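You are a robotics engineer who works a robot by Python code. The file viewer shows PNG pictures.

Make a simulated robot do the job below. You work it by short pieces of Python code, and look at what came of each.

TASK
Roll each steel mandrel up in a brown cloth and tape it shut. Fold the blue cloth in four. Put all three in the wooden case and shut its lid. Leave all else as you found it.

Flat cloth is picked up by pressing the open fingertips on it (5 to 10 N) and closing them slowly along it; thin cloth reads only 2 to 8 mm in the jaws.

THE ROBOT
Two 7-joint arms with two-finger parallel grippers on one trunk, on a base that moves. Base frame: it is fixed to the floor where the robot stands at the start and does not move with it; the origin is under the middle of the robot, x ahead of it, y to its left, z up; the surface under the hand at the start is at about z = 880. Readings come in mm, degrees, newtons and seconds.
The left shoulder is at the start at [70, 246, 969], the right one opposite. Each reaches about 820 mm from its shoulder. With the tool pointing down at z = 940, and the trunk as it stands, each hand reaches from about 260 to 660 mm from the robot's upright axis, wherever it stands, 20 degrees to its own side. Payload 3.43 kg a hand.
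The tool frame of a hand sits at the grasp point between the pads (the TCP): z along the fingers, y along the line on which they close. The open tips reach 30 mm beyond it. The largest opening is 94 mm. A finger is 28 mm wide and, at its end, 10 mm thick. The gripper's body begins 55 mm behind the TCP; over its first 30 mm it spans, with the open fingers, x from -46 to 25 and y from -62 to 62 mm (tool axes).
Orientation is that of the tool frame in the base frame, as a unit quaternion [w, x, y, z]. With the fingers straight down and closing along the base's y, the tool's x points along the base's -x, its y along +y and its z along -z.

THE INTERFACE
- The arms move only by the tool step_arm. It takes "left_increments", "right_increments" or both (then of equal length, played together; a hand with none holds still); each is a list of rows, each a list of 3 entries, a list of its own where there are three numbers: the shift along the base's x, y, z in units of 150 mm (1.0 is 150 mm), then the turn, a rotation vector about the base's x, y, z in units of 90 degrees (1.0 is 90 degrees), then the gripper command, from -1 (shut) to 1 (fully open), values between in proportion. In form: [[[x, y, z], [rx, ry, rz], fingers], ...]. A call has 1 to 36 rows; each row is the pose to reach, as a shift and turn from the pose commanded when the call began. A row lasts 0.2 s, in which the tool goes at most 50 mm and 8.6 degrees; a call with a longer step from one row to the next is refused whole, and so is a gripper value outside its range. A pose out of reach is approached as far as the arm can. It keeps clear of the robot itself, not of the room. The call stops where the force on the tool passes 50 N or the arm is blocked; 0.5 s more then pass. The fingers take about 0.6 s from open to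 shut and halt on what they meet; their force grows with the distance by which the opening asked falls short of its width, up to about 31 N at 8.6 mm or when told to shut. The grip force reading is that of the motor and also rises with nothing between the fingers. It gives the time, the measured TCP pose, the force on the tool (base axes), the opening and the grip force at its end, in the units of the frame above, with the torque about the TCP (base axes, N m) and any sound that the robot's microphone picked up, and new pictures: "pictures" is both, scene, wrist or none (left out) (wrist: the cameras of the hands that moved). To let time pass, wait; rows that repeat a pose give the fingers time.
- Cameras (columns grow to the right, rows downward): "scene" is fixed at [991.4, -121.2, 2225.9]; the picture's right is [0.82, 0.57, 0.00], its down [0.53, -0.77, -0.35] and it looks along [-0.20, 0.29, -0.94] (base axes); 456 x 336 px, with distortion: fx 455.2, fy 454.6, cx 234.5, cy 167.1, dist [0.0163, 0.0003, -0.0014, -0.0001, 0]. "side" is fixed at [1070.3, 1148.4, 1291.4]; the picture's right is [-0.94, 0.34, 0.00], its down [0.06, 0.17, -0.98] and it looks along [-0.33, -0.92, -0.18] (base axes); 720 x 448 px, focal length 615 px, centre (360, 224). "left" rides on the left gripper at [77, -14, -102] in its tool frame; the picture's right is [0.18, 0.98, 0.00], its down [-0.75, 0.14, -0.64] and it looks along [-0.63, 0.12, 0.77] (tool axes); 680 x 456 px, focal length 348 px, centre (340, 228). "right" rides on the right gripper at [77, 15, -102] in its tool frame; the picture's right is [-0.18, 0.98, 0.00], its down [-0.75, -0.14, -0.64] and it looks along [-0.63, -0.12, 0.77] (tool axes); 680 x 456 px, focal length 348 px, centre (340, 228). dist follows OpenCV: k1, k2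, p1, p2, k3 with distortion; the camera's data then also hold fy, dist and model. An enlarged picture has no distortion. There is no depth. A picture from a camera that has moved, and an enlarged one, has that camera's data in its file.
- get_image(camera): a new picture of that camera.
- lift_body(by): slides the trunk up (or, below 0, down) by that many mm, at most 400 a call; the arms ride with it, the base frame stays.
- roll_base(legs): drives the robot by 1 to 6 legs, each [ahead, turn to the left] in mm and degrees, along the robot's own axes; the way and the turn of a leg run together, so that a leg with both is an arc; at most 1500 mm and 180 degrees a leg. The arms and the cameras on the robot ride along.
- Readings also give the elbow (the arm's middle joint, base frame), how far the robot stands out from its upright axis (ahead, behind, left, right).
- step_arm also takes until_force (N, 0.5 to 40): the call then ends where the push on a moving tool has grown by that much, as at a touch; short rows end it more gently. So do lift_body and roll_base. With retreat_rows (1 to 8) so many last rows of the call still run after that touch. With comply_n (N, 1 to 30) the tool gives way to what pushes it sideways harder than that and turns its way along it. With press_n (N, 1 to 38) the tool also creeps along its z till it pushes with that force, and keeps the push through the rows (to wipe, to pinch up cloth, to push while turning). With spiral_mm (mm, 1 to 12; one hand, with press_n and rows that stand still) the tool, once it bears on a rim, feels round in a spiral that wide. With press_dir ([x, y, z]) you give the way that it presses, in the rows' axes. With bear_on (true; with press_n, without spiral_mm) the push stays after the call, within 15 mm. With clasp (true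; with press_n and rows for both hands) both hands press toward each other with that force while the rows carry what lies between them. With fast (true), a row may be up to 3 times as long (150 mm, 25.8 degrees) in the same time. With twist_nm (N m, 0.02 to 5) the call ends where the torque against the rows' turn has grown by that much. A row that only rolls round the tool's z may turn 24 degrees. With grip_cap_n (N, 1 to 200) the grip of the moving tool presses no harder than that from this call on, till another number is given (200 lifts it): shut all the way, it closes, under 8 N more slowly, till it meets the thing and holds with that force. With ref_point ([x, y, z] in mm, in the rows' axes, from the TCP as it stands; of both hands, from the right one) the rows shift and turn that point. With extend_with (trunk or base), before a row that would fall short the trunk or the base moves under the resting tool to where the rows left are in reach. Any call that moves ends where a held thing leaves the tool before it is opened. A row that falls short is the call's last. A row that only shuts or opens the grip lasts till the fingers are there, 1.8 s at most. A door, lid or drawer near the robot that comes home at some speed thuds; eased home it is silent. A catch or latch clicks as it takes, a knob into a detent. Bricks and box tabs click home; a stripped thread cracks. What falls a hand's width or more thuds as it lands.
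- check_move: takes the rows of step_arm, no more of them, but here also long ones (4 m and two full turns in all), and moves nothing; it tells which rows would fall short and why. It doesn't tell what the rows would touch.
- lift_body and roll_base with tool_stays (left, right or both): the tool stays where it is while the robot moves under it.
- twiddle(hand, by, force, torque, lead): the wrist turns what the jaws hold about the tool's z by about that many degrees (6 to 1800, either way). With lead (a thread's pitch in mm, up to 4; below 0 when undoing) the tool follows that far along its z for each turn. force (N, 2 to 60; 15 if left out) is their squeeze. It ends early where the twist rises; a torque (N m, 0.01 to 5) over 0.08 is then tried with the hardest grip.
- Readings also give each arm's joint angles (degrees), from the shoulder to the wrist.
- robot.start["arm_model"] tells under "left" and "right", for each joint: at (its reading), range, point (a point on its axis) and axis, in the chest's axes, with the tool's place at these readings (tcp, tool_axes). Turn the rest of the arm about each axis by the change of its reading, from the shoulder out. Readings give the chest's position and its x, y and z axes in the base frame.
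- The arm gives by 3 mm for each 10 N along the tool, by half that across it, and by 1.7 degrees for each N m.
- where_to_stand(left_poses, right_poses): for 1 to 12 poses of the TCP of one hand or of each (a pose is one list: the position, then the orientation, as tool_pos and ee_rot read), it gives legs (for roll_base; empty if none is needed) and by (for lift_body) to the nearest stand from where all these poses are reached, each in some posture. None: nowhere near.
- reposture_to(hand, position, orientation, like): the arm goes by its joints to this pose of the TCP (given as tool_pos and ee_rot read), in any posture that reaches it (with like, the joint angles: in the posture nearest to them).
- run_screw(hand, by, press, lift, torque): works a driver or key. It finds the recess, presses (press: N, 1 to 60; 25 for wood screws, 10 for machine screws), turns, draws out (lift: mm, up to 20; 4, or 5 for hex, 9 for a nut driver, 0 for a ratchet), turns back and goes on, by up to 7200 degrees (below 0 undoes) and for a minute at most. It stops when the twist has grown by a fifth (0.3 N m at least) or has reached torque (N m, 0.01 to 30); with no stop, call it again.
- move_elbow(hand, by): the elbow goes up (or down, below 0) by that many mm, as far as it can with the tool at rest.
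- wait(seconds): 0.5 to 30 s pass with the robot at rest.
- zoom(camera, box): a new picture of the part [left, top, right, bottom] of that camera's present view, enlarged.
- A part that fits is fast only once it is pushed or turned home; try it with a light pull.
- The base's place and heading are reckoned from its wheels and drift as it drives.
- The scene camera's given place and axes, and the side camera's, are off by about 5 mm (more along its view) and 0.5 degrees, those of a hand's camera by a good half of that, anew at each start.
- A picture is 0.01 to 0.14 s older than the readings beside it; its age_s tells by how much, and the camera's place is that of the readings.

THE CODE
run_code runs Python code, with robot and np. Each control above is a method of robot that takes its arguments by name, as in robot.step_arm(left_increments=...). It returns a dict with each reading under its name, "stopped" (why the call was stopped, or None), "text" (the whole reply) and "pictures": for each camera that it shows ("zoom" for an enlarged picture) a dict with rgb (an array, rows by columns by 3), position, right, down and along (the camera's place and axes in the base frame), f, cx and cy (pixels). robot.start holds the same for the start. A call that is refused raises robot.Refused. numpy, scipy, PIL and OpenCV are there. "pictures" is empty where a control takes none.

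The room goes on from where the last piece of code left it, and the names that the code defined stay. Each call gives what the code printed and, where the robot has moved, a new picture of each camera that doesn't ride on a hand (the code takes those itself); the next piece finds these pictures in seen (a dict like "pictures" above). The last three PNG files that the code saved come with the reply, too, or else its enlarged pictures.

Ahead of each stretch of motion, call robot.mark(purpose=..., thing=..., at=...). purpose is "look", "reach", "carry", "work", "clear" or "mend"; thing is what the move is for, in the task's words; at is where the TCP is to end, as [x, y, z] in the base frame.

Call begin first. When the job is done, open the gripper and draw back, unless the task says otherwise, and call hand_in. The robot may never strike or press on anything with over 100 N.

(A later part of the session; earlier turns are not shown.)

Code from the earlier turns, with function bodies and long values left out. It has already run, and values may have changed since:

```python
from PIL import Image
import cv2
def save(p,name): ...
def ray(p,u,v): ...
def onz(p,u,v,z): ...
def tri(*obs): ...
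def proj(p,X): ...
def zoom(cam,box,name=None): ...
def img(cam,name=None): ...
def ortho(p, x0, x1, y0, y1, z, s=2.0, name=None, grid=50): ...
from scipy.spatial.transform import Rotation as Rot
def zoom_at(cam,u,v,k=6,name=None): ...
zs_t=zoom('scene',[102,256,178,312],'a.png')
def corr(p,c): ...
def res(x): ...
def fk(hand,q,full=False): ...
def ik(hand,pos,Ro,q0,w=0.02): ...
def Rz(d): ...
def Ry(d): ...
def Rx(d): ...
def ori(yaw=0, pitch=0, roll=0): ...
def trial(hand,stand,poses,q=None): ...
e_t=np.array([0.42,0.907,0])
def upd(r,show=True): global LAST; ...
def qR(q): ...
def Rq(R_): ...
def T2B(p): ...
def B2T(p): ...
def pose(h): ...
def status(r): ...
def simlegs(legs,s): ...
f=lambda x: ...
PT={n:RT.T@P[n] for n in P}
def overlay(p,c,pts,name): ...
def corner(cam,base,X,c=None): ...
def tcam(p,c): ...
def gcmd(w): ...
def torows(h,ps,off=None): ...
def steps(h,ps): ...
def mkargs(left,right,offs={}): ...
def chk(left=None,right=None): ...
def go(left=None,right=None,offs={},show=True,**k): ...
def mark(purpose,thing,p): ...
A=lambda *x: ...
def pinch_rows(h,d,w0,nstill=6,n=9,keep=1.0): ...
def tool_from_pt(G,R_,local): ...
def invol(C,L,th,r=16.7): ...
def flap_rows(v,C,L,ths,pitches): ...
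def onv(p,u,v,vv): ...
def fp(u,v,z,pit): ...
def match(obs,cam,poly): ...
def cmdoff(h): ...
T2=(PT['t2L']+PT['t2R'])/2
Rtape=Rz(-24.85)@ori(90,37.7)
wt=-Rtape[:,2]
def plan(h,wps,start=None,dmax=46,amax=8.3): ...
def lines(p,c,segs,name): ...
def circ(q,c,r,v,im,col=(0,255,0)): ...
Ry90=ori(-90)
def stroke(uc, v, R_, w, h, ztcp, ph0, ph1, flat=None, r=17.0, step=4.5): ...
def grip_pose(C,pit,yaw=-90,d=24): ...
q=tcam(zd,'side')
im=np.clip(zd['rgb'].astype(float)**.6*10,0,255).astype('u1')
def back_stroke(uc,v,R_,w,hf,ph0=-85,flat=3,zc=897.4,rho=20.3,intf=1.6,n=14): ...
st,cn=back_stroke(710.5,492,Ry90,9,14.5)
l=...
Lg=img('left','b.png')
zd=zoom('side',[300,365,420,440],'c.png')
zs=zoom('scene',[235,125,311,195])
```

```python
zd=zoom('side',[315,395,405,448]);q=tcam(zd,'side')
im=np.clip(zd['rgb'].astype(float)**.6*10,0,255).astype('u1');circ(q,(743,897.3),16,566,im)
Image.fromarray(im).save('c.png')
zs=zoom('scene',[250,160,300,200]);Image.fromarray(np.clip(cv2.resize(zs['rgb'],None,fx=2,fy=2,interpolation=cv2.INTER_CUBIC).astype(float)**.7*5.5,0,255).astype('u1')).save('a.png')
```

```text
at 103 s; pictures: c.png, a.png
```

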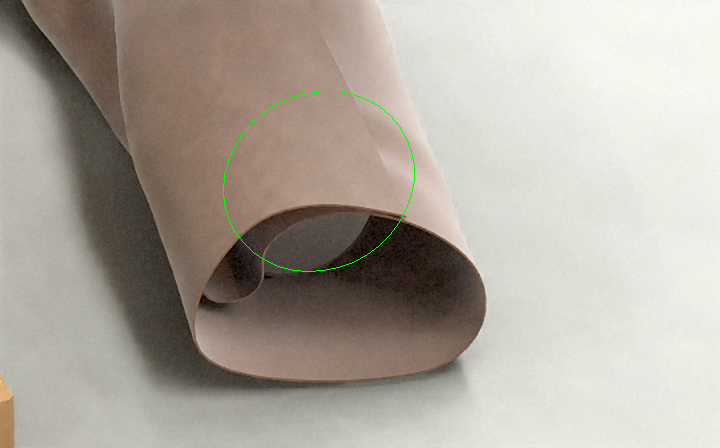

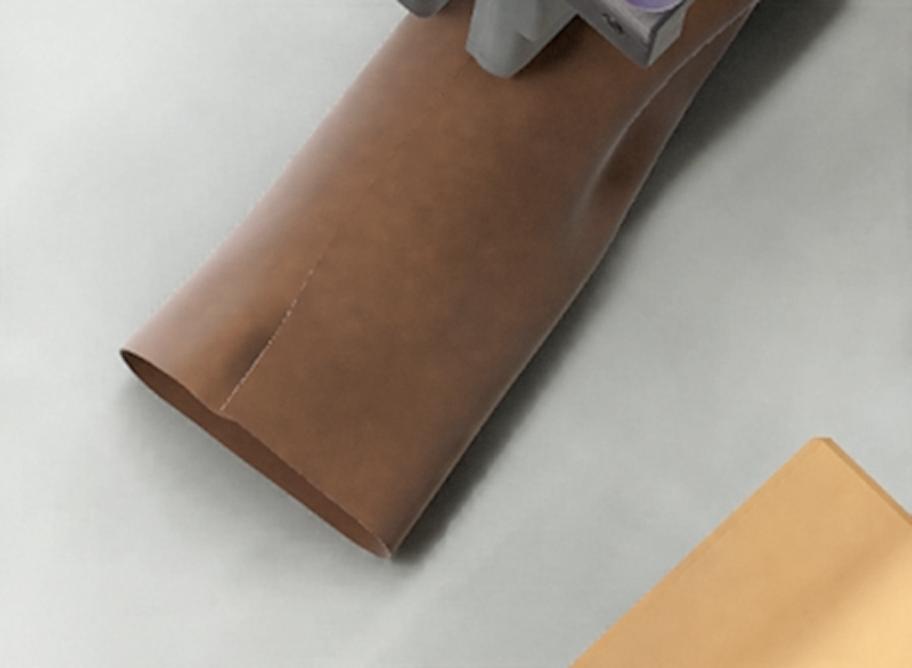

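```python
uc=752;zc=897.4;v=468
def arcpt(f,rho): 
    f=np.radians(f);return A(uc+rho*np.sin(f)-3+14.5,v,zc+rho*np.cos(f)-3+30)
l=plan('left',[(A(738,490,958),Ry90,9,2),(A(800,470,958),Ry90,9,4),(A(808,v,922),Ry90,9,3),(A(786,v,920),Ry90,9,4),(arcpt(90,22),Ry90,9,2),(arcpt(60,22),Ry90,9,3),(arcpt(30,22),Ry90,9,3),(arcpt(0,21.3),Ry90,9,3),(A(uc-5,v,945),Ry90,9,4),(A(uc-6,v,941.8),Ry90,9,2)])
chk(l)
mark('work','brown cloth',l[-1][0])
go(l,offs={'left':cmdoff('left')})
Lg=img('left','b.png')
zd=zoom('side',[300,365,420,445],'c.png')
zs=zoom('scene',[235,125,311,195]);ortho(tcam(zs,'scene'),680,830,370,620,900,s=3.5,name='a.png',grid=20);
```

```text
left 30 rows, max step (np.float64(21.0), 0.1)
every row is in reach
t 109.1 stopped: None
  left [746.  468.1 942.7] z [0.0, -0.0, -1.0] y [1.0, -0.0, 0.0] F [0.1 0.6 0.3] w 9.6 g 0.1 q [123, 36, 64, 98, -35, -98, -5]
  right [ 660.5   -4.8 1053.4] z [0.56, -0.27, -0.78] y [-0.71, 0.33, -0.62] F [ 0.7 -1.6 -3.1] w 25.4 g 0.0 q [151, 80, 60, 133, -60, -116, 19]
   left joints allow a turn about the tool's z of [210.0, -240.0]
at 110 s; pictures: scene, side, b.png, c.png, a.png
```

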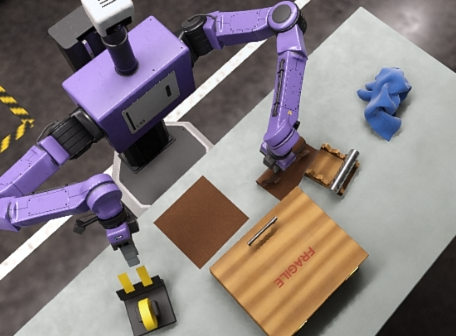

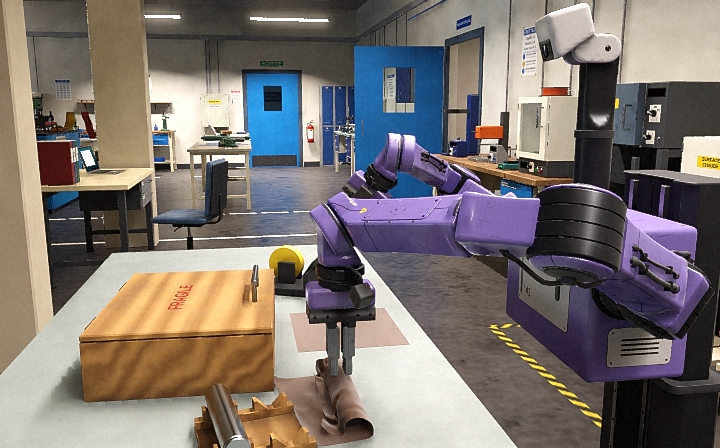

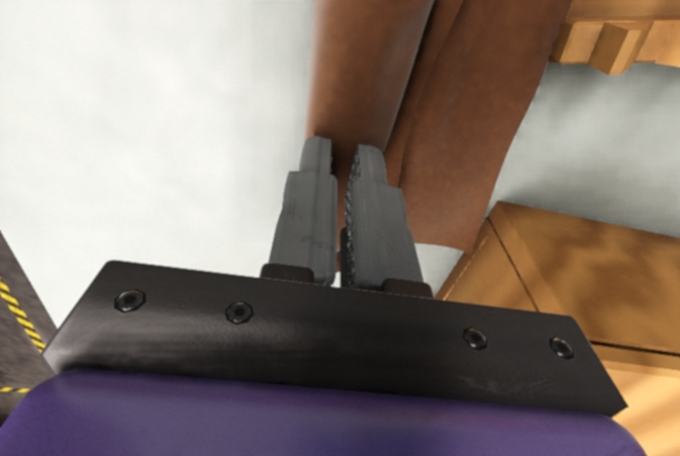

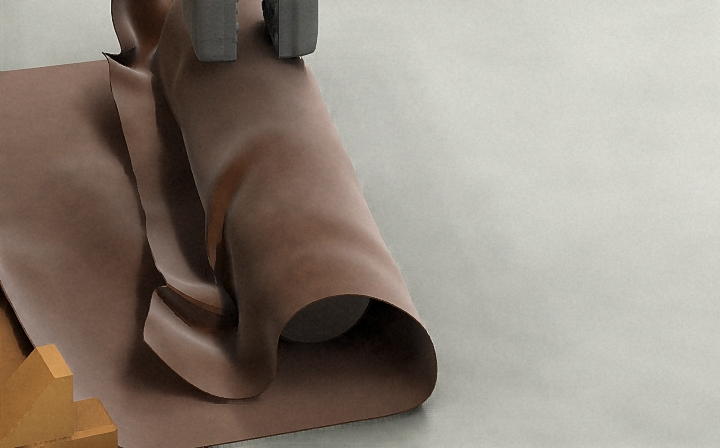

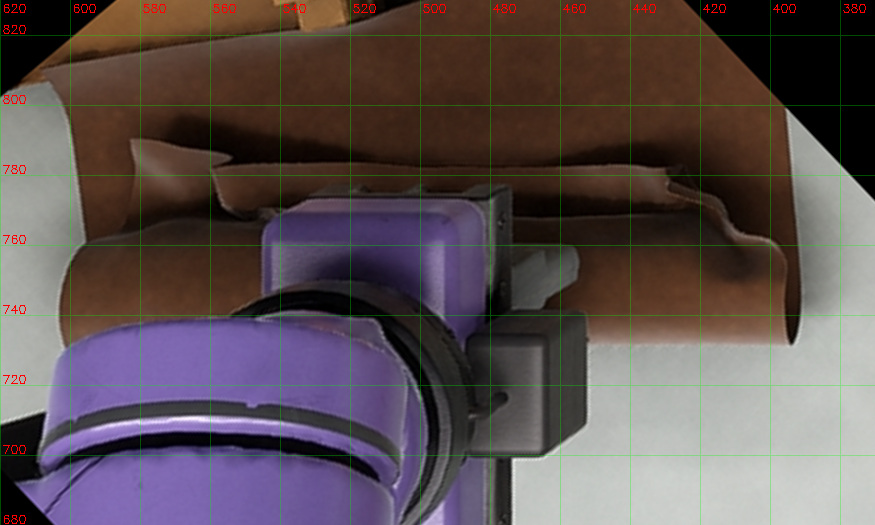

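```python
zd=zoom('side',[305,380,405,448]);q=tcam(zd,'side')
im=np.clip(zd['rgb'].astype(float)**.7*6,0,255).astype('u1');circ(q,(749,897.3),16,566,im)
Image.fromarray(im).save('c.png')
zs=zoom('scene',[245,130,321,205]);qc=tcam(zs,'scene');ortho(qc,700,860,370,620,890,s=3.5,name='a.png',grid=20)
Image.fromarray(np.clip(cv2.resize(zs['rgb'],None,fx=2,fy=2,interpolation=cv2.INTER_CUBIC).astype(float)**.7*5.5,0,255).astype('u1')).save('b.png')
```

```text
at 112 s; pictures: c.png, a.png, b.png
```

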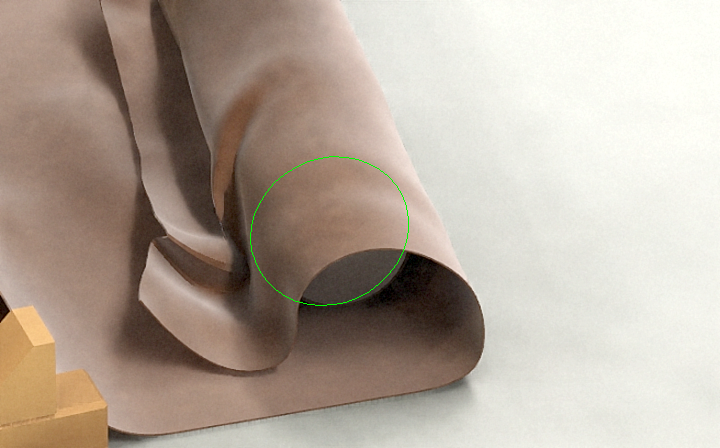

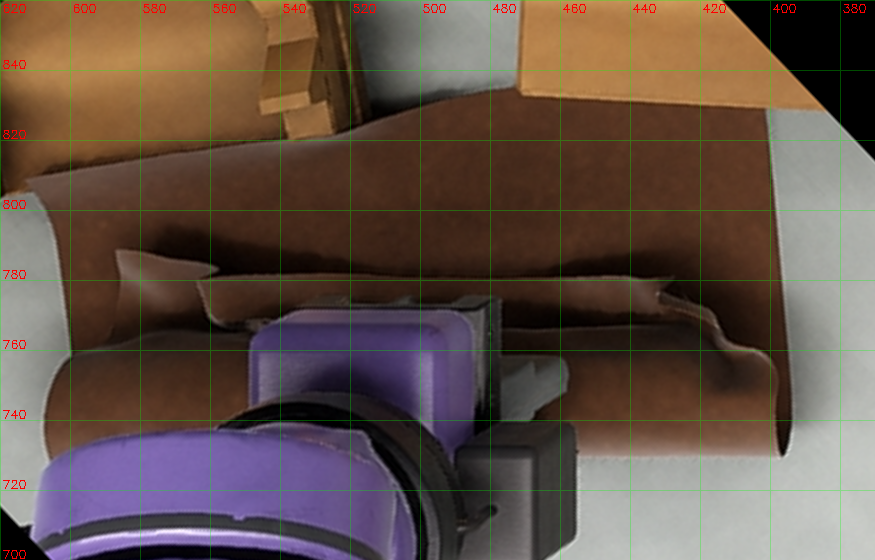

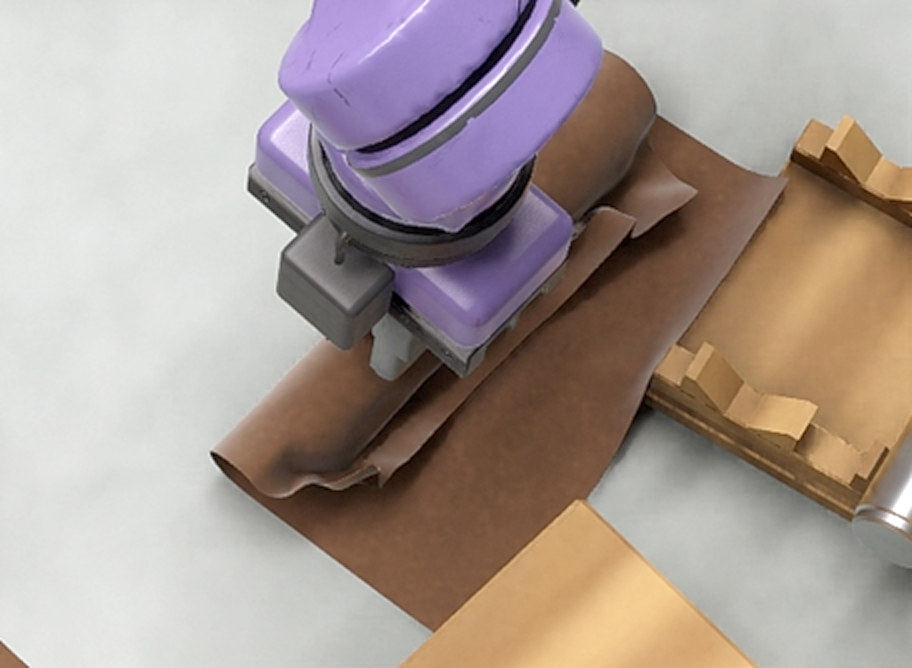

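```python
uc=740;zc=897.4
l=plan('left',[(A(746,468,941),Ry90,9,2),(A(728,468,941),Ry90,9,5)])
def fr(f,rho,w,v=493,dz=0):
    f=np.radians(f);return (A(uc+rho*np.sin(f)-w/2,v,zc+rho*np.cos(f)+30+dz),Ry90,w)
l+=plan('left',[(A(727,472,950),Ry90,9,2),fr(-10,21,48)+(4,),fr(25,17.8,48)+(2,),fr(55,17.6,48)+(2,),fr(90,17.8,48)+(3,),fr(90,17.6,48,dz=-6.5)+(2,)],start=l[-1])
zt=l[-1][0][2]
l+=[(A(uc+17.4-w/2,493,zt),Ry90,w) for w in(44,40,36)]+[(A(uc,493,zt),Ry90,0)]*2
chk(l)
mark('mend','brown cloth',l[-1][0])
go(l,grip_cap_n=200)
Lg=img('left','b.png')
zd=zoom('side',[300,365,420,445],'c.png')
zs=zoom('scene',[245,130,321,205]);Image.fromarray(np.clip(cv2.resize(zs['rgb'],None,fx=2,fy=2,interpolation=cv2.INTER_CUBIC).astype(float)**.7*5.5,0,255).astype('u1')).save('a.png')
```

```text
left 27 rows, max step (np.float64(8.6), 0.2)
every row is in reach
t 118.3 stopped: None
  left [739.4 493.1 919.7] z [-0.0, -0.0, -1.0] y [1.0, -0.0, -0.0] F [-1.1  0.4 -0.4] w 33.7 g 31.1 q [122, 41, 63, 101, -38, -97, -6]
  right [ 660.5   -4.7 1053.4] z [0.56, -0.27, -0.78] y [-0.71, 0.33, -0.62] F [ 0.4 -2.  -3.4] w 25.4 g 0.1 q [151, 80, 60, 132, -60, -116, 19]
   left joints allow a turn about the tool's z of [210.0, -240.0]
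at 118 s; pictures: scene, side, b.png, c.png, a.png
```

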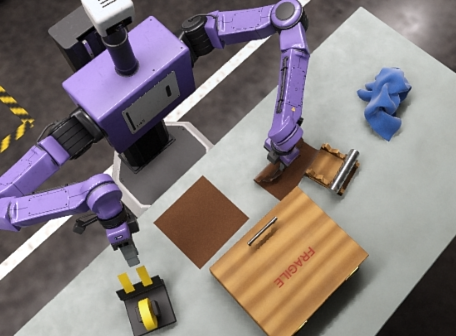

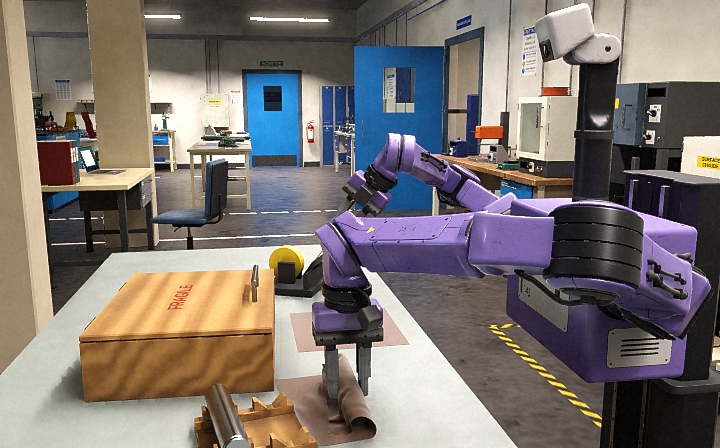

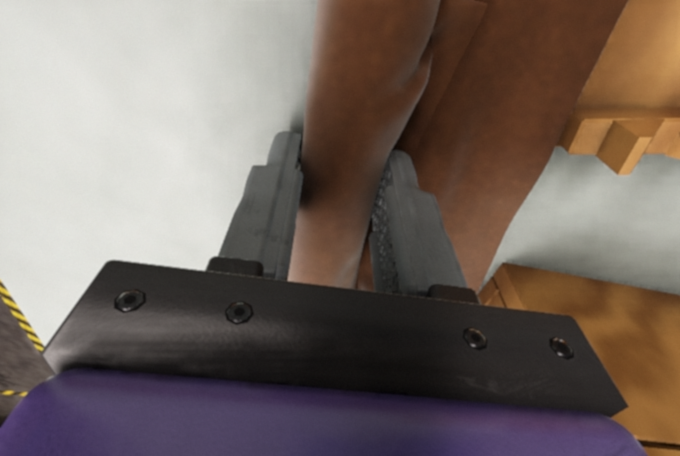

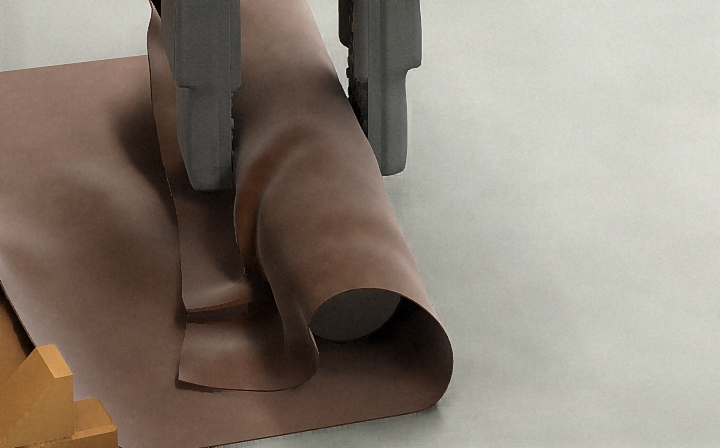

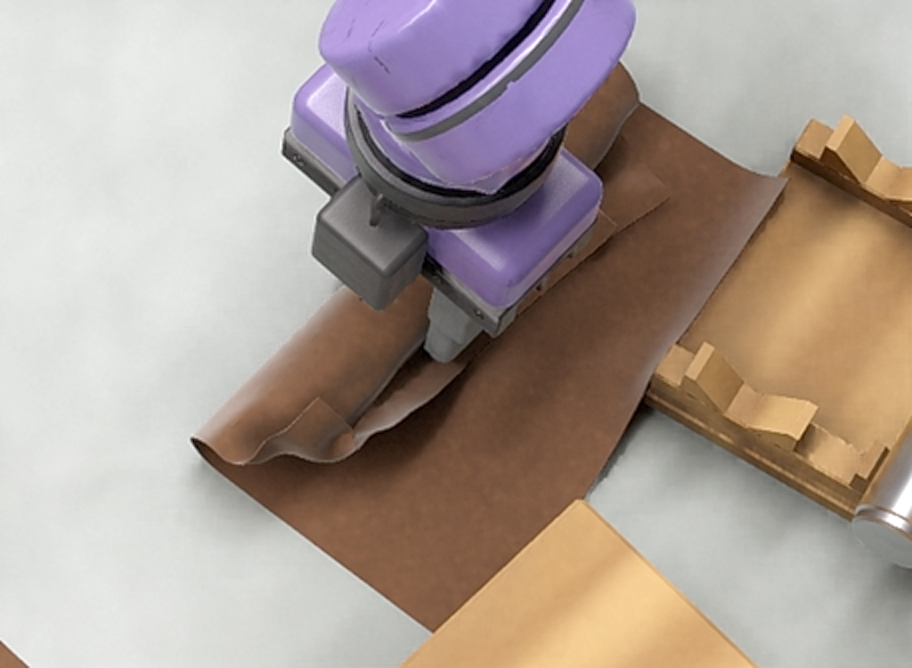

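```python
d=22.3
l=plan('left',[grip_pose((737,493,903.5),0,d=d)+(0,3),grip_pose((645,493,904.5),-12,d=d)+(0,8),grip_pose((631,493,901.5),-17,d=d)+(0,3),grip_pose((634,493,898),-17,d=d)+(0,3)])
chk(l)
mark('carry','steel mandrel in brown cloth',l[-1][0])
go(l)
Lg=img('left','b.png')
zd=zoom('side',[350,360,480,445],'c.png')
zs=zoom('scene',[215,105,300,190]);Image.fromarray(np.clip(cv2.resize(zs['rgb'],None,fx=2,fy=2,interpolation=cv2.INTER_CUBIC).astype(float)**.7*5.5,0,255).astype('u1')).save('a.png')
```

```text
left 17 rows, max step (np.float64(14.7), 2.1)
every row is in reach
t 122.0 stopped: None
  left [641.4 493.1 920.9] z [-0.29, 0.0, -0.96] y [0.96, 0.0, -0.29] F [-1.7  0.6 -4.9] w 33.7 g 30.7 q [127, 45, 59, 112, -20, -105, 1]
  right [ 660.8   -4.6 1053.3] z [0.56, -0.27, -0.78] y [-0.71, 0.33, -0.62] F [ 1.  -1.8 -3.1] w 25.4 g 0.0 q [151, 80, 60, 133, -60, -116, 19]
   left joints allow a turn about the tool's z of [220.0, -240.0]
at 122 s; pictures: scene, side, b.png, c.png, a.png
```

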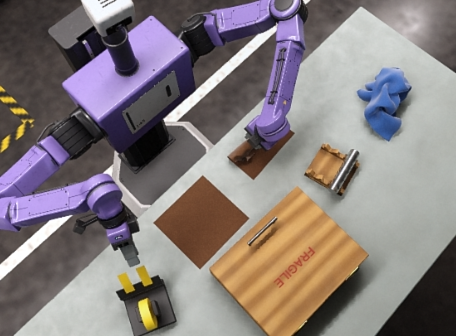

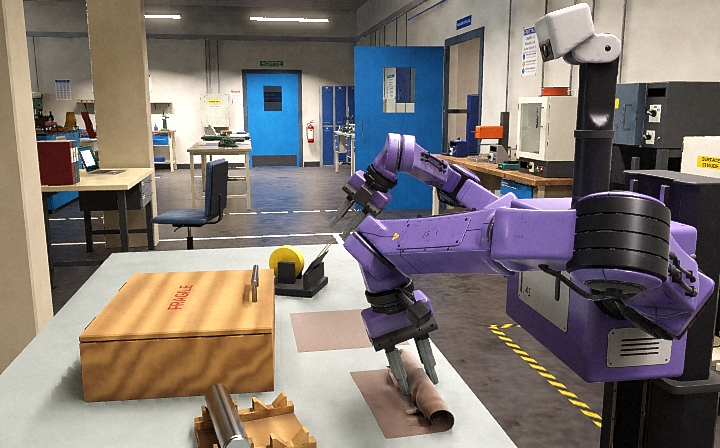

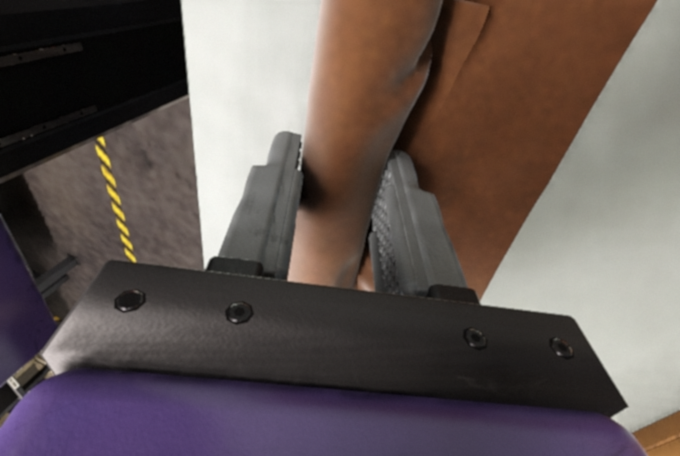

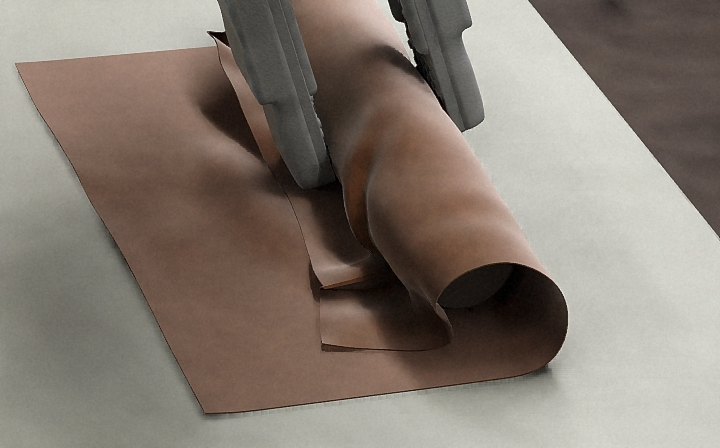

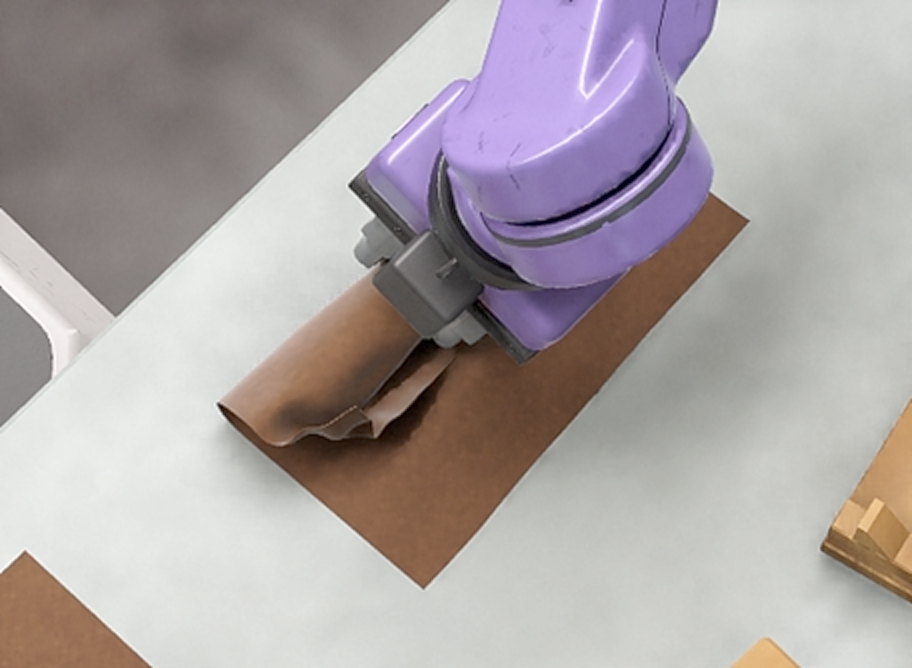

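```python
g,R_=grip_pose((634.5,493,897.3),-14,d=d)
st,cn=stroke(634.5,493,Ry90,9,12.5,941.2,5,12);print(cn)
l=[grip_pose((634.5,493,898),-15.5,d=d)+(0,),(g,R_,0),(g+[-1,0,0.5],R_,41)]
l+=plan('left',[(g+[4,0,12],ori(-90,-11),52,2),(A(638,493,953),ori(-90,-4),44,3),(st[0][0]+[3,0,7],Ry90,9,3),(st[0][0],Ry90,9,2)],start=l[-1])+st[1:]
chk(l)
mark('work','steel mandrel in brown cloth',l[-1][0])
go(l,offs={'left':cmdoff('left')})
Lg=img('left','b.png')
zd=zoom('side',[340,360,470,445],'c.png')
def bright(p,name,k=2): Image.fromarray(np.clip(cv2.resize(p['rgb'],None,fx=k,fy=k,interpolation=cv2.INTER_CUBIC).astype(float)**.7*5.5,0,255).astype('u1')).save(name)
zs=zoom('scene',[215,110,300,195]);bright(zs,'a.png')
```

```text
664.5440015382636
left 27 rows, max step (np.float64(9.5), 2.6)
every row is in reach
t 127.9 stopped: None
  left [680.3 492.4 942.4] z [0.0, 0.0, -1.0] y [1.0, 0.0, 0.0] F [ 1.9 -0.4  9.8] w 8.2 g 0.2 q [129, 47, 62, 114, -35, -98, 1]
  right [ 660.    -5.1 1053.5] z [0.56, -0.26, -0.78] y [-0.71, 0.33, -0.62] F [ 1.  -1.7 -2.8] w 25.4 g 0.0 q [151, 80, 60, 132, -60, -116, 19]
   left joints allow a turn about the tool's z of [220.0, -240.0]
at 128 s; pictures: scene, side, b.png, c.png, a.png
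```

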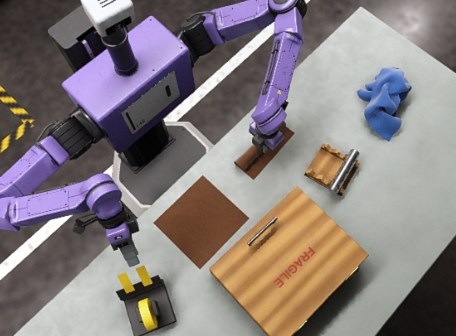

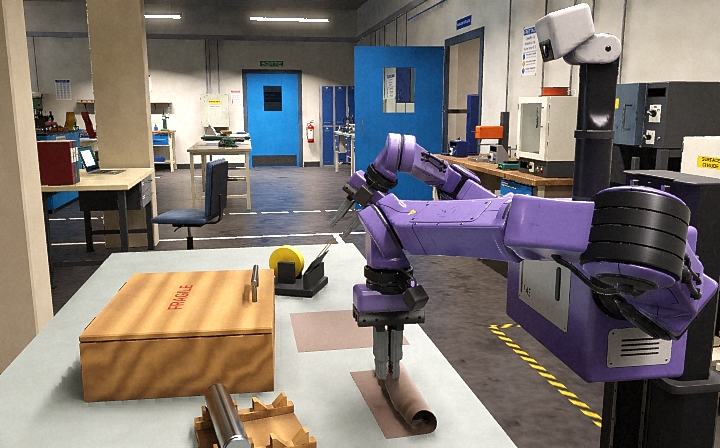

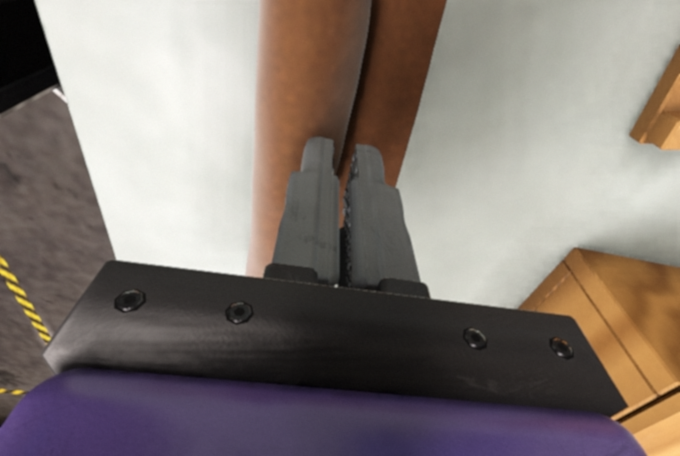

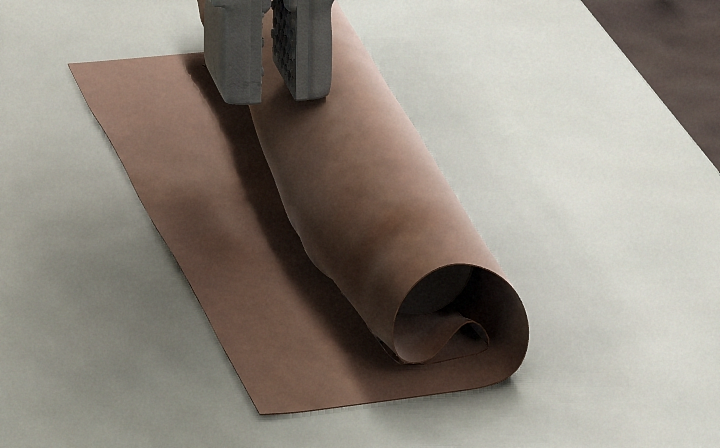

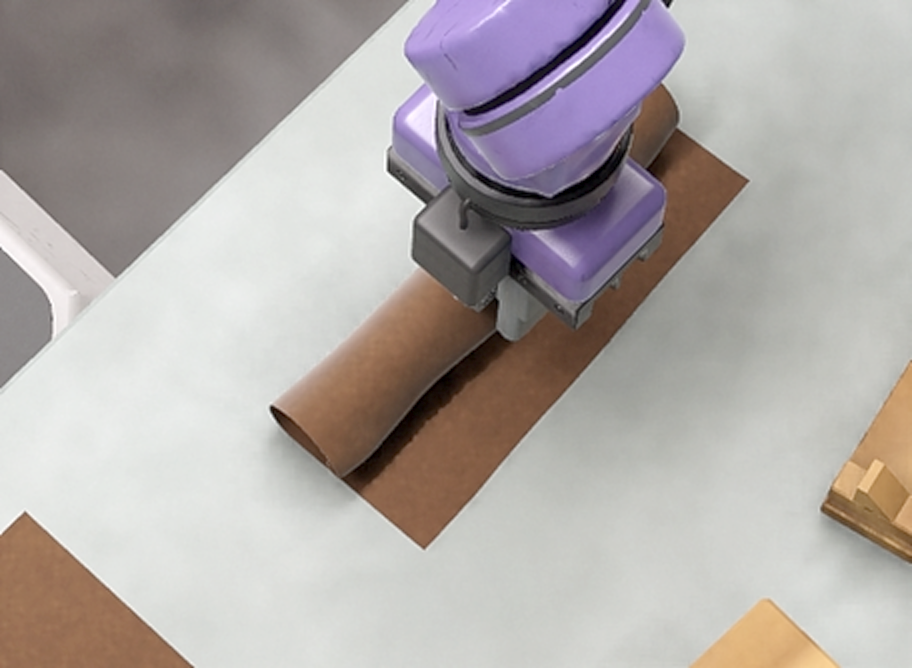

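```python
zr=zoom('right',[260,70,430,184]);q=tcam(zr,'right');im=zr['rgb'].copy()
for n in('t1L','t1R','t2L','t2R','plL'):
    u,v=proj(q,PT[n]);cv2.circle(im,(int(u),int(v)),3,(255,0,0),-1);cv2.putText(im,n,(int(u)+5,int(v)),0,.4,(255,0,0),1)
Image.fromarray(im).save('a.png')
q=tcam(zd,'side');print('tail corners',onz(q,260,414,881),onz(q,68,64,881))
```

```text
tail corners [709.5 604.3 881. ] [721.8 396.2 881. ]
at 128 s; pictures: a.png
```

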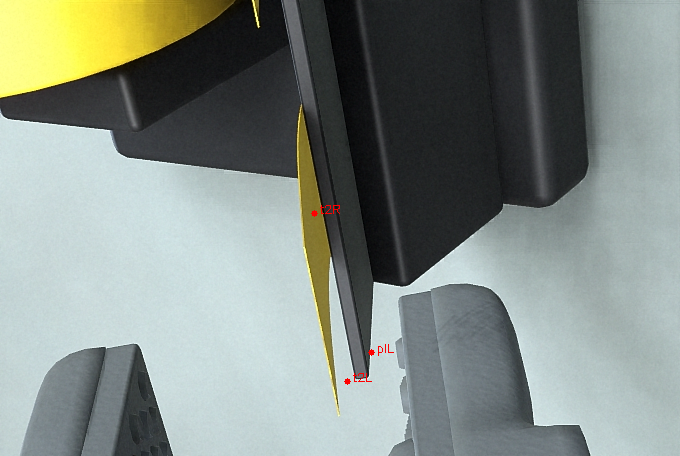

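```python
s1,cn=stroke(664.5,493,Ry90,9,12.5,941.3,3,4);print(cn)
s2,cn=stroke(cn,500,Ry90,9,12.5,941.6,3,4);print(cn)
off=cmdoff('left');p0=pose('left')[0]+off
def hop(a,b,h=9): return plan('left',[(a[0]+[-3,0,h],a[1],9,2),(b[0]+[3,0,h],b[1],9,2),(b[0],b[1],9,2)],start=a)
l=hop((p0,Ry90,9),s1[0])+s1[1:]
mark('work','steel mandrel in brown cloth',s2[-1][0])
r=plan('right',[(T2+22*wt+2*e_t,Rtape,24,8)])
go(l,r,offs={'left':off})
l=hop(l[-1],s2[0])+s2[1:]
go(l,offs={'left':s1[-1][0]-pose('left')[0]})
zr2=zoom('right',[250,70,430,190],'b.png')
zd=zoom('side',[320,360,450,445],'c.png')
zs=zoom('scene',[95,235,171,300],'a.png')
```

```text
691.5769418098732
718.6538836197465
t 132.3 stopped: None
  left [705.3 493.4 939.4] z [0.0, 0.0, -1.0] y [1.0, -0.0, 0.0] F [-0.6 -0.2 -0.9] w 8.2 g 0.1 q [126, 45, 63, 109, -36, -99, -1]
  right [ 684.2  -12.4 1022.4] z [0.56, -0.26, -0.79] y [-0.72, 0.33, -0.61] F [ 0.8 -1.6 -2.9] w 25.4 g 0.1 q [146, 79, 58, 131, -69, -109, 15]
   left joints allow a turn about the tool's z of [220.0, -240.0]
   right joints allow a turn about the tool's z of [160.0, -180.0]
t 136.4 stopped: None
  left [732.2 500.3 939.2] z [0.0, 0.0, -1.0] y [1.0, -0.0, 0.0] F [ 0.1  0.5 -0.7] w 8.2 g 0.1 q [125, 43, 63, 103, -36, -100, -5]
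  right [ 684.2  -12.3 1022.4] z [0.56, -0.26, -0.79] y [-0.72, 0.33, -0.61] F [ 0.7 -1.5 -2.9] w 25.4 g 0.1 q [146, 79, 58, 131, -69, -109, 15]
   left joints allow a turn about the tool's z of [210.0, -240.0]
at 136 s; pictures: scene, side, b.png, c.png, a.png
```

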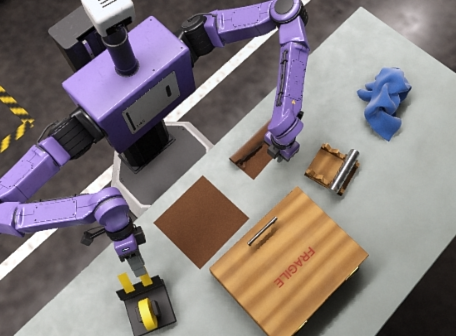

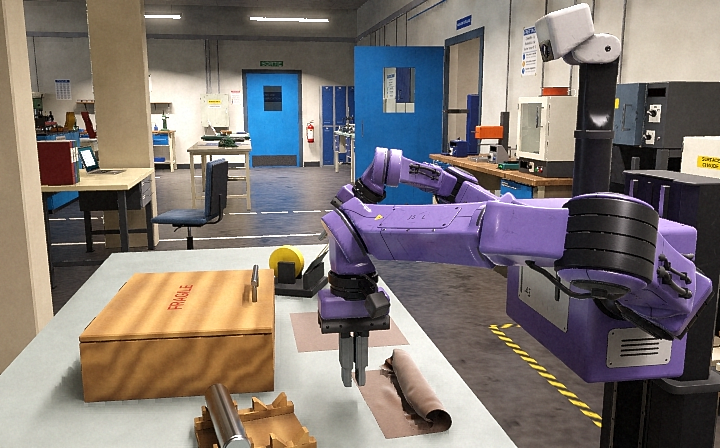

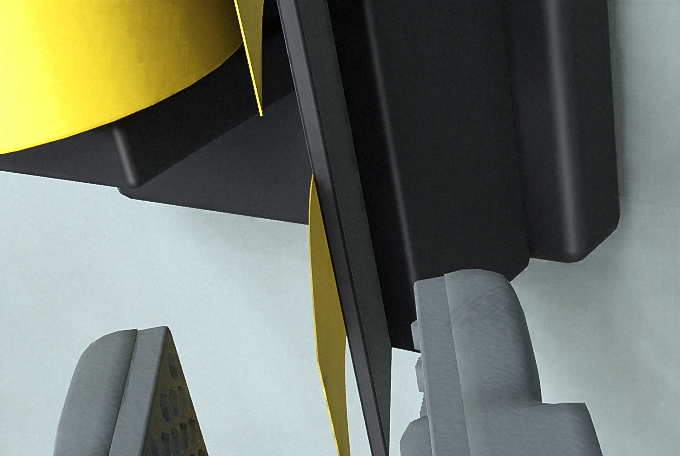

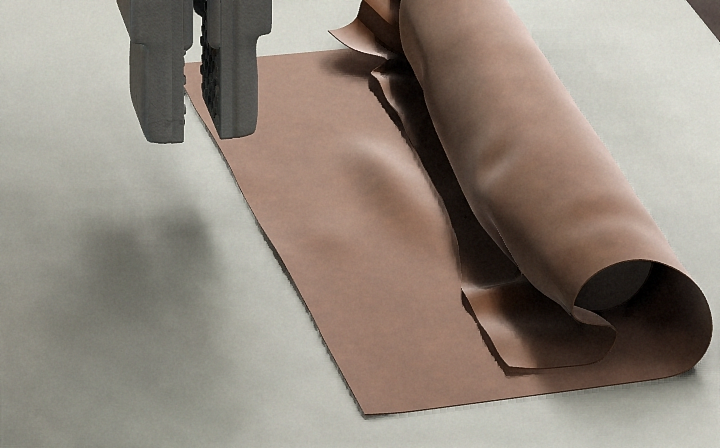

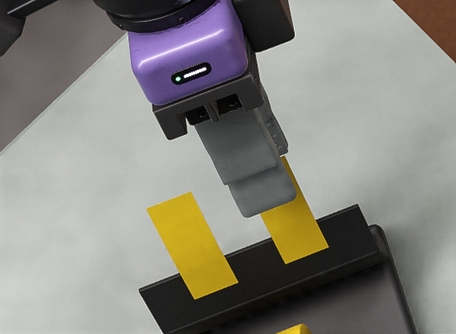

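```python
q1=tcam(zr,'right');q2=tcam(zr2,'right');qs=tcam(zs,'scene')
print('t1L',tri((q1,258,27),(q2,262,115)),PT['t1L'], tri((q2,262,115),(qs,191,191)))
print('t2L',tri((q1,339,416),(tcam(zs_t,'scene'),252.5,55.5)),PT['t2L'])
p,R_=pose('right');im=zs['rgb'].copy()
for sx in(-12,12):
    for sy in(-22.7,-12.7): 
        u,v=proj(qs,p+R_@A(sx,sy,30));cv2.circle(im,(int(u),int(v)),2,(255,0,0),-1)
Image.fromarray(im).save('a.png')
im=zr2['rgb'].copy()
for sx in(-12,12):
    for sy in(-12.7,12.7): 
        u,v=proj(q2,p+R_@A(sx,sy,30));cv2.circle(im,(int(u),int(v)),3,(255,0,0),-1)
for n in('t1L','t2L','t2R'):
    u,v=proj(q2,PT[n]);cv2.circle(im,(int(u),int(v)),3,(0,255,0),-1)
Image.fromarray(im).save('b.png')
zd=zoom('side',[380,380,480,445]);q=tcam(zd,'side')
im=np.clip(zd['rgb'].astype(float)**.7*6,0,255).astype('u1');circ(q,(638,897.3),16,566,im)
Image.fromarray(im).save('c.png')
```

```text
t1L (array([ 681.5,  -52.1, 1007.2]), [0.1, 0.1]) [ 679.   -55.  1005.4] (array([ 679.7,  -53.6, 1008.8]), [1.5, 1.5])
t2L (array([ 701.1,   -8.3, 1009. ]), [1.6, 1.6]) [ 700.4   -9.7 1005.2]
at 136 s; pictures: a.png, b.png, c.png
```

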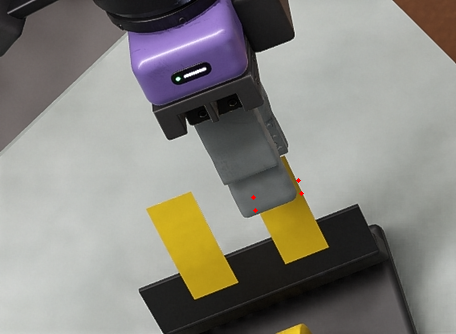

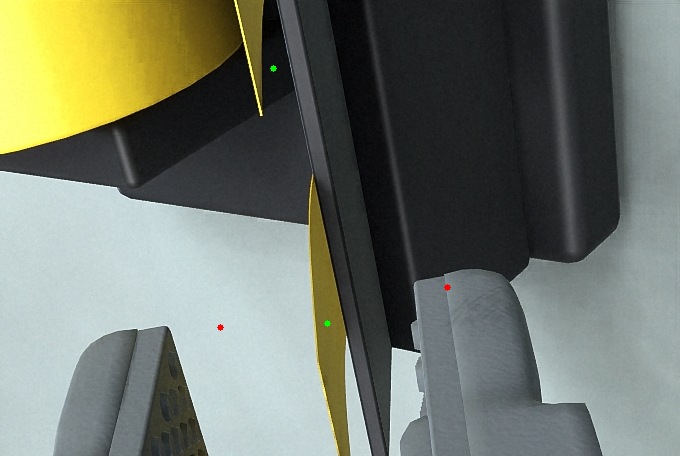

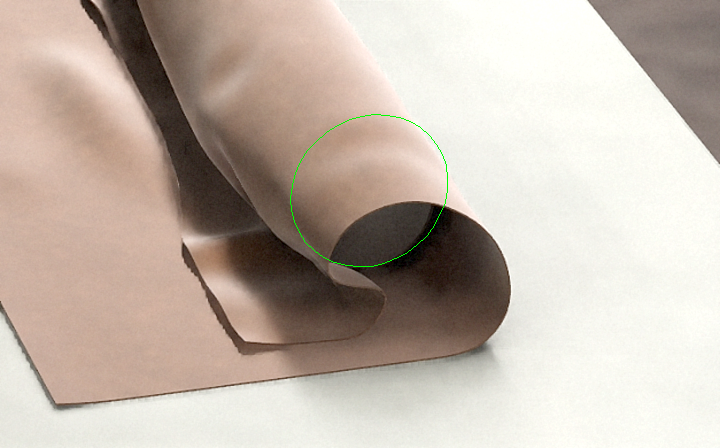

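```python
st,cn=back_stroke(640,493,Ry90,9,14.5,ph0=-65,flat=23,intf=2.1,n=10);print(cn,st[0][0],st[-1][0])
l=plan('left',[(A(700,497,956),Ry90,9,2),(A(612,493,953),Ry90,9,4),(st[0][0]+[-9,0,0],Ry90,9,3),(st[0][0],Ry90,9,2)])+st[1:]
p,R_=pose('right');g=p+R_@A(-1.5,2.5,5)
r=plan('right',[(g,Rtape,24,3),(g,Rtape,24,1),(g,Rtape,0,5)])
chk(l,r)
mark('mend','steel mandrel in brown cloth',l[-1][0])
go(l,r)
zr2=zoom('right',[250,70,430,190],'b.png')
zd=zoom('side',[320,360,450,445],'c.png')
zs=zoom('scene',[95,235,171,300],'a.png')
```

```text
685.1662923655662 [610.1 493.  932.6] [696.7 493.  941.8]
left 33 rows, max step (np.float64(27.3), 0.1)
right 9 rows, max step (np.float64(2.8), 0.1)
every row is in reach
t 144.0 stopped: None
  left [697.4 492.5 943.5] z [-0.01, 0.0, -1.0] y [1.0, -0.0, -0.01] F [-0.4  0.8  3.1] w 8.2 g 0.5 q [128, 45, 62, 110, -34, -100, -1]
  right [ 686.6  -12.3 1016.6] z [0.55, -0.25, -0.79] y [-0.72, 0.33, -0.61] F [ 2.5 -2.3 -2.8] w 1.7 g 31.5 q [146, 80, 57, 131, -70, -108, 14]
   left joints allow a turn about the tool's z of [220.0, -240.0]
   right joints allow a turn about the tool's z of [160.0, -180.0]
at 144 s; pictures: scene, side, b.png, c.png, a.png
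```

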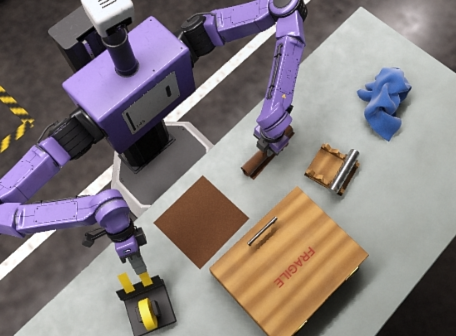

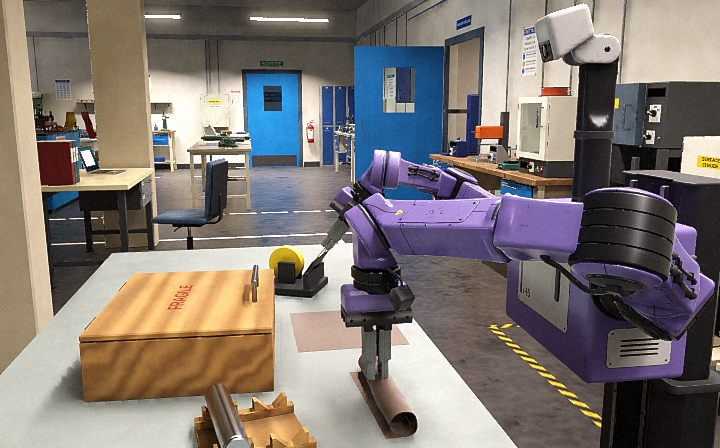

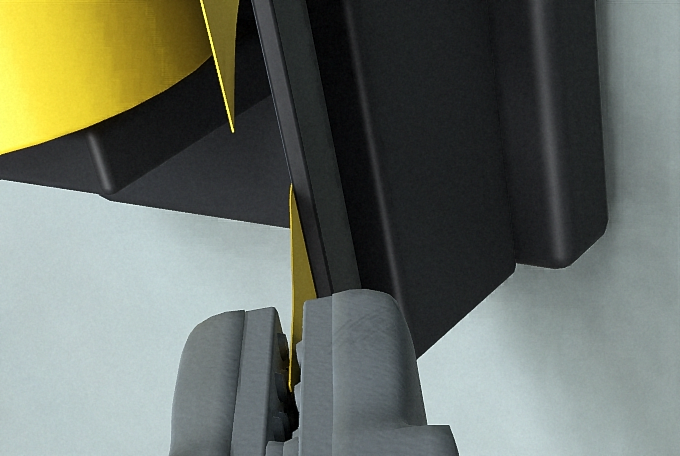

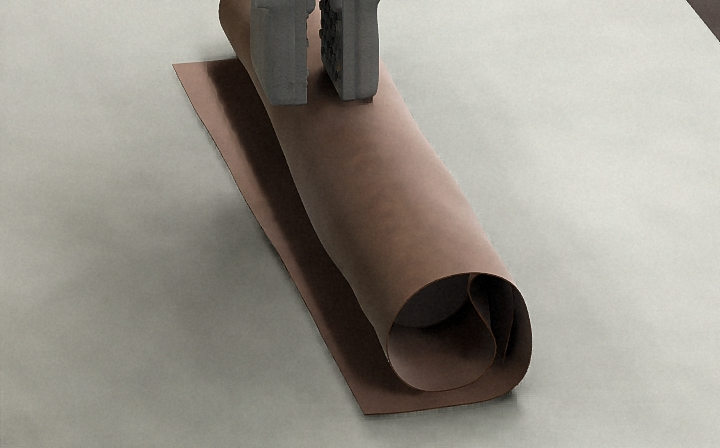

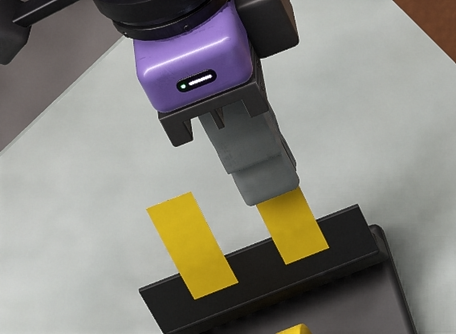

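```python
l=[(A(697.4,493,948),Ry90,9),(A(692,496,952),Ry90,9),(A(679,501,951),Ry90,9),(A(675,503,946),Ry90,9),(A(675,503,942),Ry90,9)]
mark('work','steel mandrel in brown cloth',A(725,503,942))
go(l,offs={'left':A(0,0,-0.6)})
zd=zoom('side',[345,375,445,445]);q=tcam(zd,'side')
im=np.clip(zd['rgb'].astype(float)**.7*6,0,255).astype('u1');circ(q,(686,897.3),16,566,im)
Image.fromarray(im).save('c.png')
```

```text
t 145.4 stopped: None
  left [674.4 502.6 943.4] z [0.01, 0.0, -1.0] y [1.0, -0.0, 0.01] F [0.4 0.3 4.7] w 8.2 g 0.0 q [131, 49, 61, 116, -36, -99, 1]
  right [ 686.5  -12.2 1016.4] z [0.55, -0.25, -0.79] y [-0.72, 0.33, -0.61] F [ 3.5 -2.8 -2.7] w 1.7 g 31.4 q [146, 79, 57, 131, -70, -107, 15]
   left joints allow a turn about the tool's z of [220.0, -240.0]
at 145 s; pictures: scene, side, c.png
```

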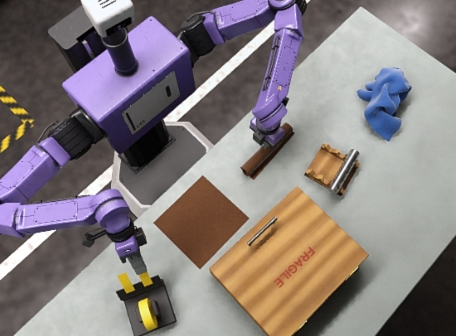

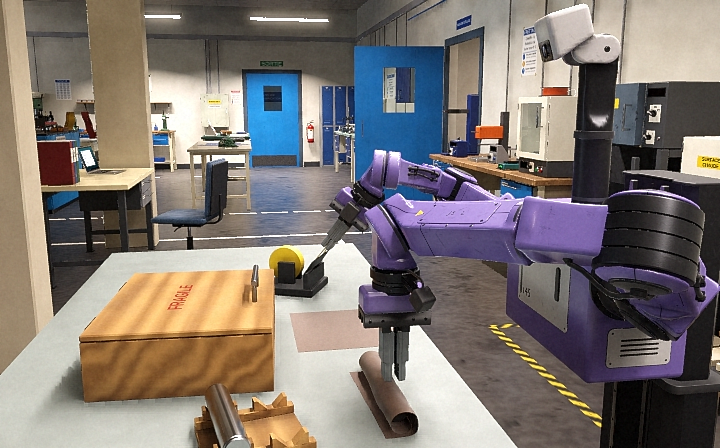

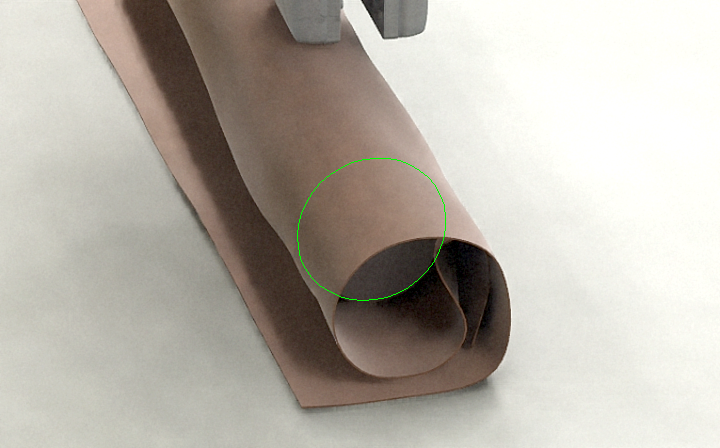

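```python
def stroke2(uc,u0,v,R_,w,h,ztcp,ph1,r=16.8,rho=20.3,step=4.5):
    # from flat contact with the TCP at u0: rest of the flat, then a pivot on the rear corner
    flat=(uc-u0)+h;a1=np.radians(ph1);tot=flat+1.17*r*a1;n=int(np.ceil(2*tot/step));out=[]
    for s in np.linspace(0,1,n+1)[1:]:
        d=tot*(s-0.6*np.sin(2*np.pi*s)/(2*np.pi));c=uc+d
        if d<=flat: f=0;u=u0+2*d
        else: f=(d-flat)/(1.17*r);u=c+h+rho*np.sin(f)
        out.append((A(u,v,ztcp-rho*(1-np.cos(f))),R_,w))
    return out,uc+tot
l,cn=stroke2(685.3,674.4,502.6,Ry90,9,11.3,942,24);print(cn,l[-1][0])
go(l,offs={'left':A(0,0,-1.0)})
p,R_=pose('right');nt=-Rtape[:,1];F0=p+R_[:,2]*86;tip0=p+R_[:,2]*30
def tp(a,b,rot):
    Rr=Rot.from_rotvec(e_t*np.radians(rot)).as_matrix()@Rtape
    return (F0+wt*a+nt*b-Rr[:,2]*30,Rr,0)
print('tool z after turn',tp(0,0,20)[1][:,2])
r=[tp(55.8,3,2),tp(55,8,5),tp(53.5,14,9),tp(51,20,13),tp(48.5,26,17),tp(46,32,20),tp(44,38,22),tp(44,45,22),tp(47,52,21),tp(54,58,18)]
chk(None,r)
mark('carry','tape',r[-1][0])
go(None,r,until_force=10)
zr2=zoom('right',[220,20,460,190],'b.png')
zd=zoom('side',[320,360,450,445],'c.png')
zs=zoom('side',[250,190,400,300],'a.png')
```

```text
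715.7334860265281 [735.3 502.6 940.2]
t 148.6 stopped: None
  left [735.5 502.9 943.3] z [-0.0, -0.0, -1.0] y [1.0, -0.0, -0.0] F [1.  1.1 7.6] w 8.2 g 0.0 q [125, 43, 62, 102, -35, -100, -6]
  right [ 686.5  -12.3 1016.2] z [0.55, -0.25, -0.79] y [-0.72, 0.33, -0.61] F [ 3.4 -2.8 -2.8] w 1.7 g 31.1 q [146, 80, 57, 131, -70, -107, 15]
   left joints allow a turn about the tool's z of [210.0, -240.0]
tool z after turn [ 0.3 -0.1 -1. ]
right 10 rows, max step (np.float64(8.8), 4.0)
every row is in reach
t 152.9 stopped: None
  left [735.1 503.2 943.4] z [-0.0, -0.0, -1.0] y [1.0, -0.0, -0.0] F [1.1 0.9 7.9] w 8.2 g 0.1 q [125, 43, 62, 102, -35, -100, -6]
  right [ 736.   -34.5 1055.3] z [0.31, -0.14, -0.94] y [-0.85, 0.4, -0.34] F [ 0.1 -0.5 -1.7] w 1.7 g 31.1 q [144, 64, 57, 102, -46, -111, 2]
   right joints allow a turn about the tool's z of [190.0, -180.0]
at 153 s; pictures: scene, side, b.png, c.png, a.png
```

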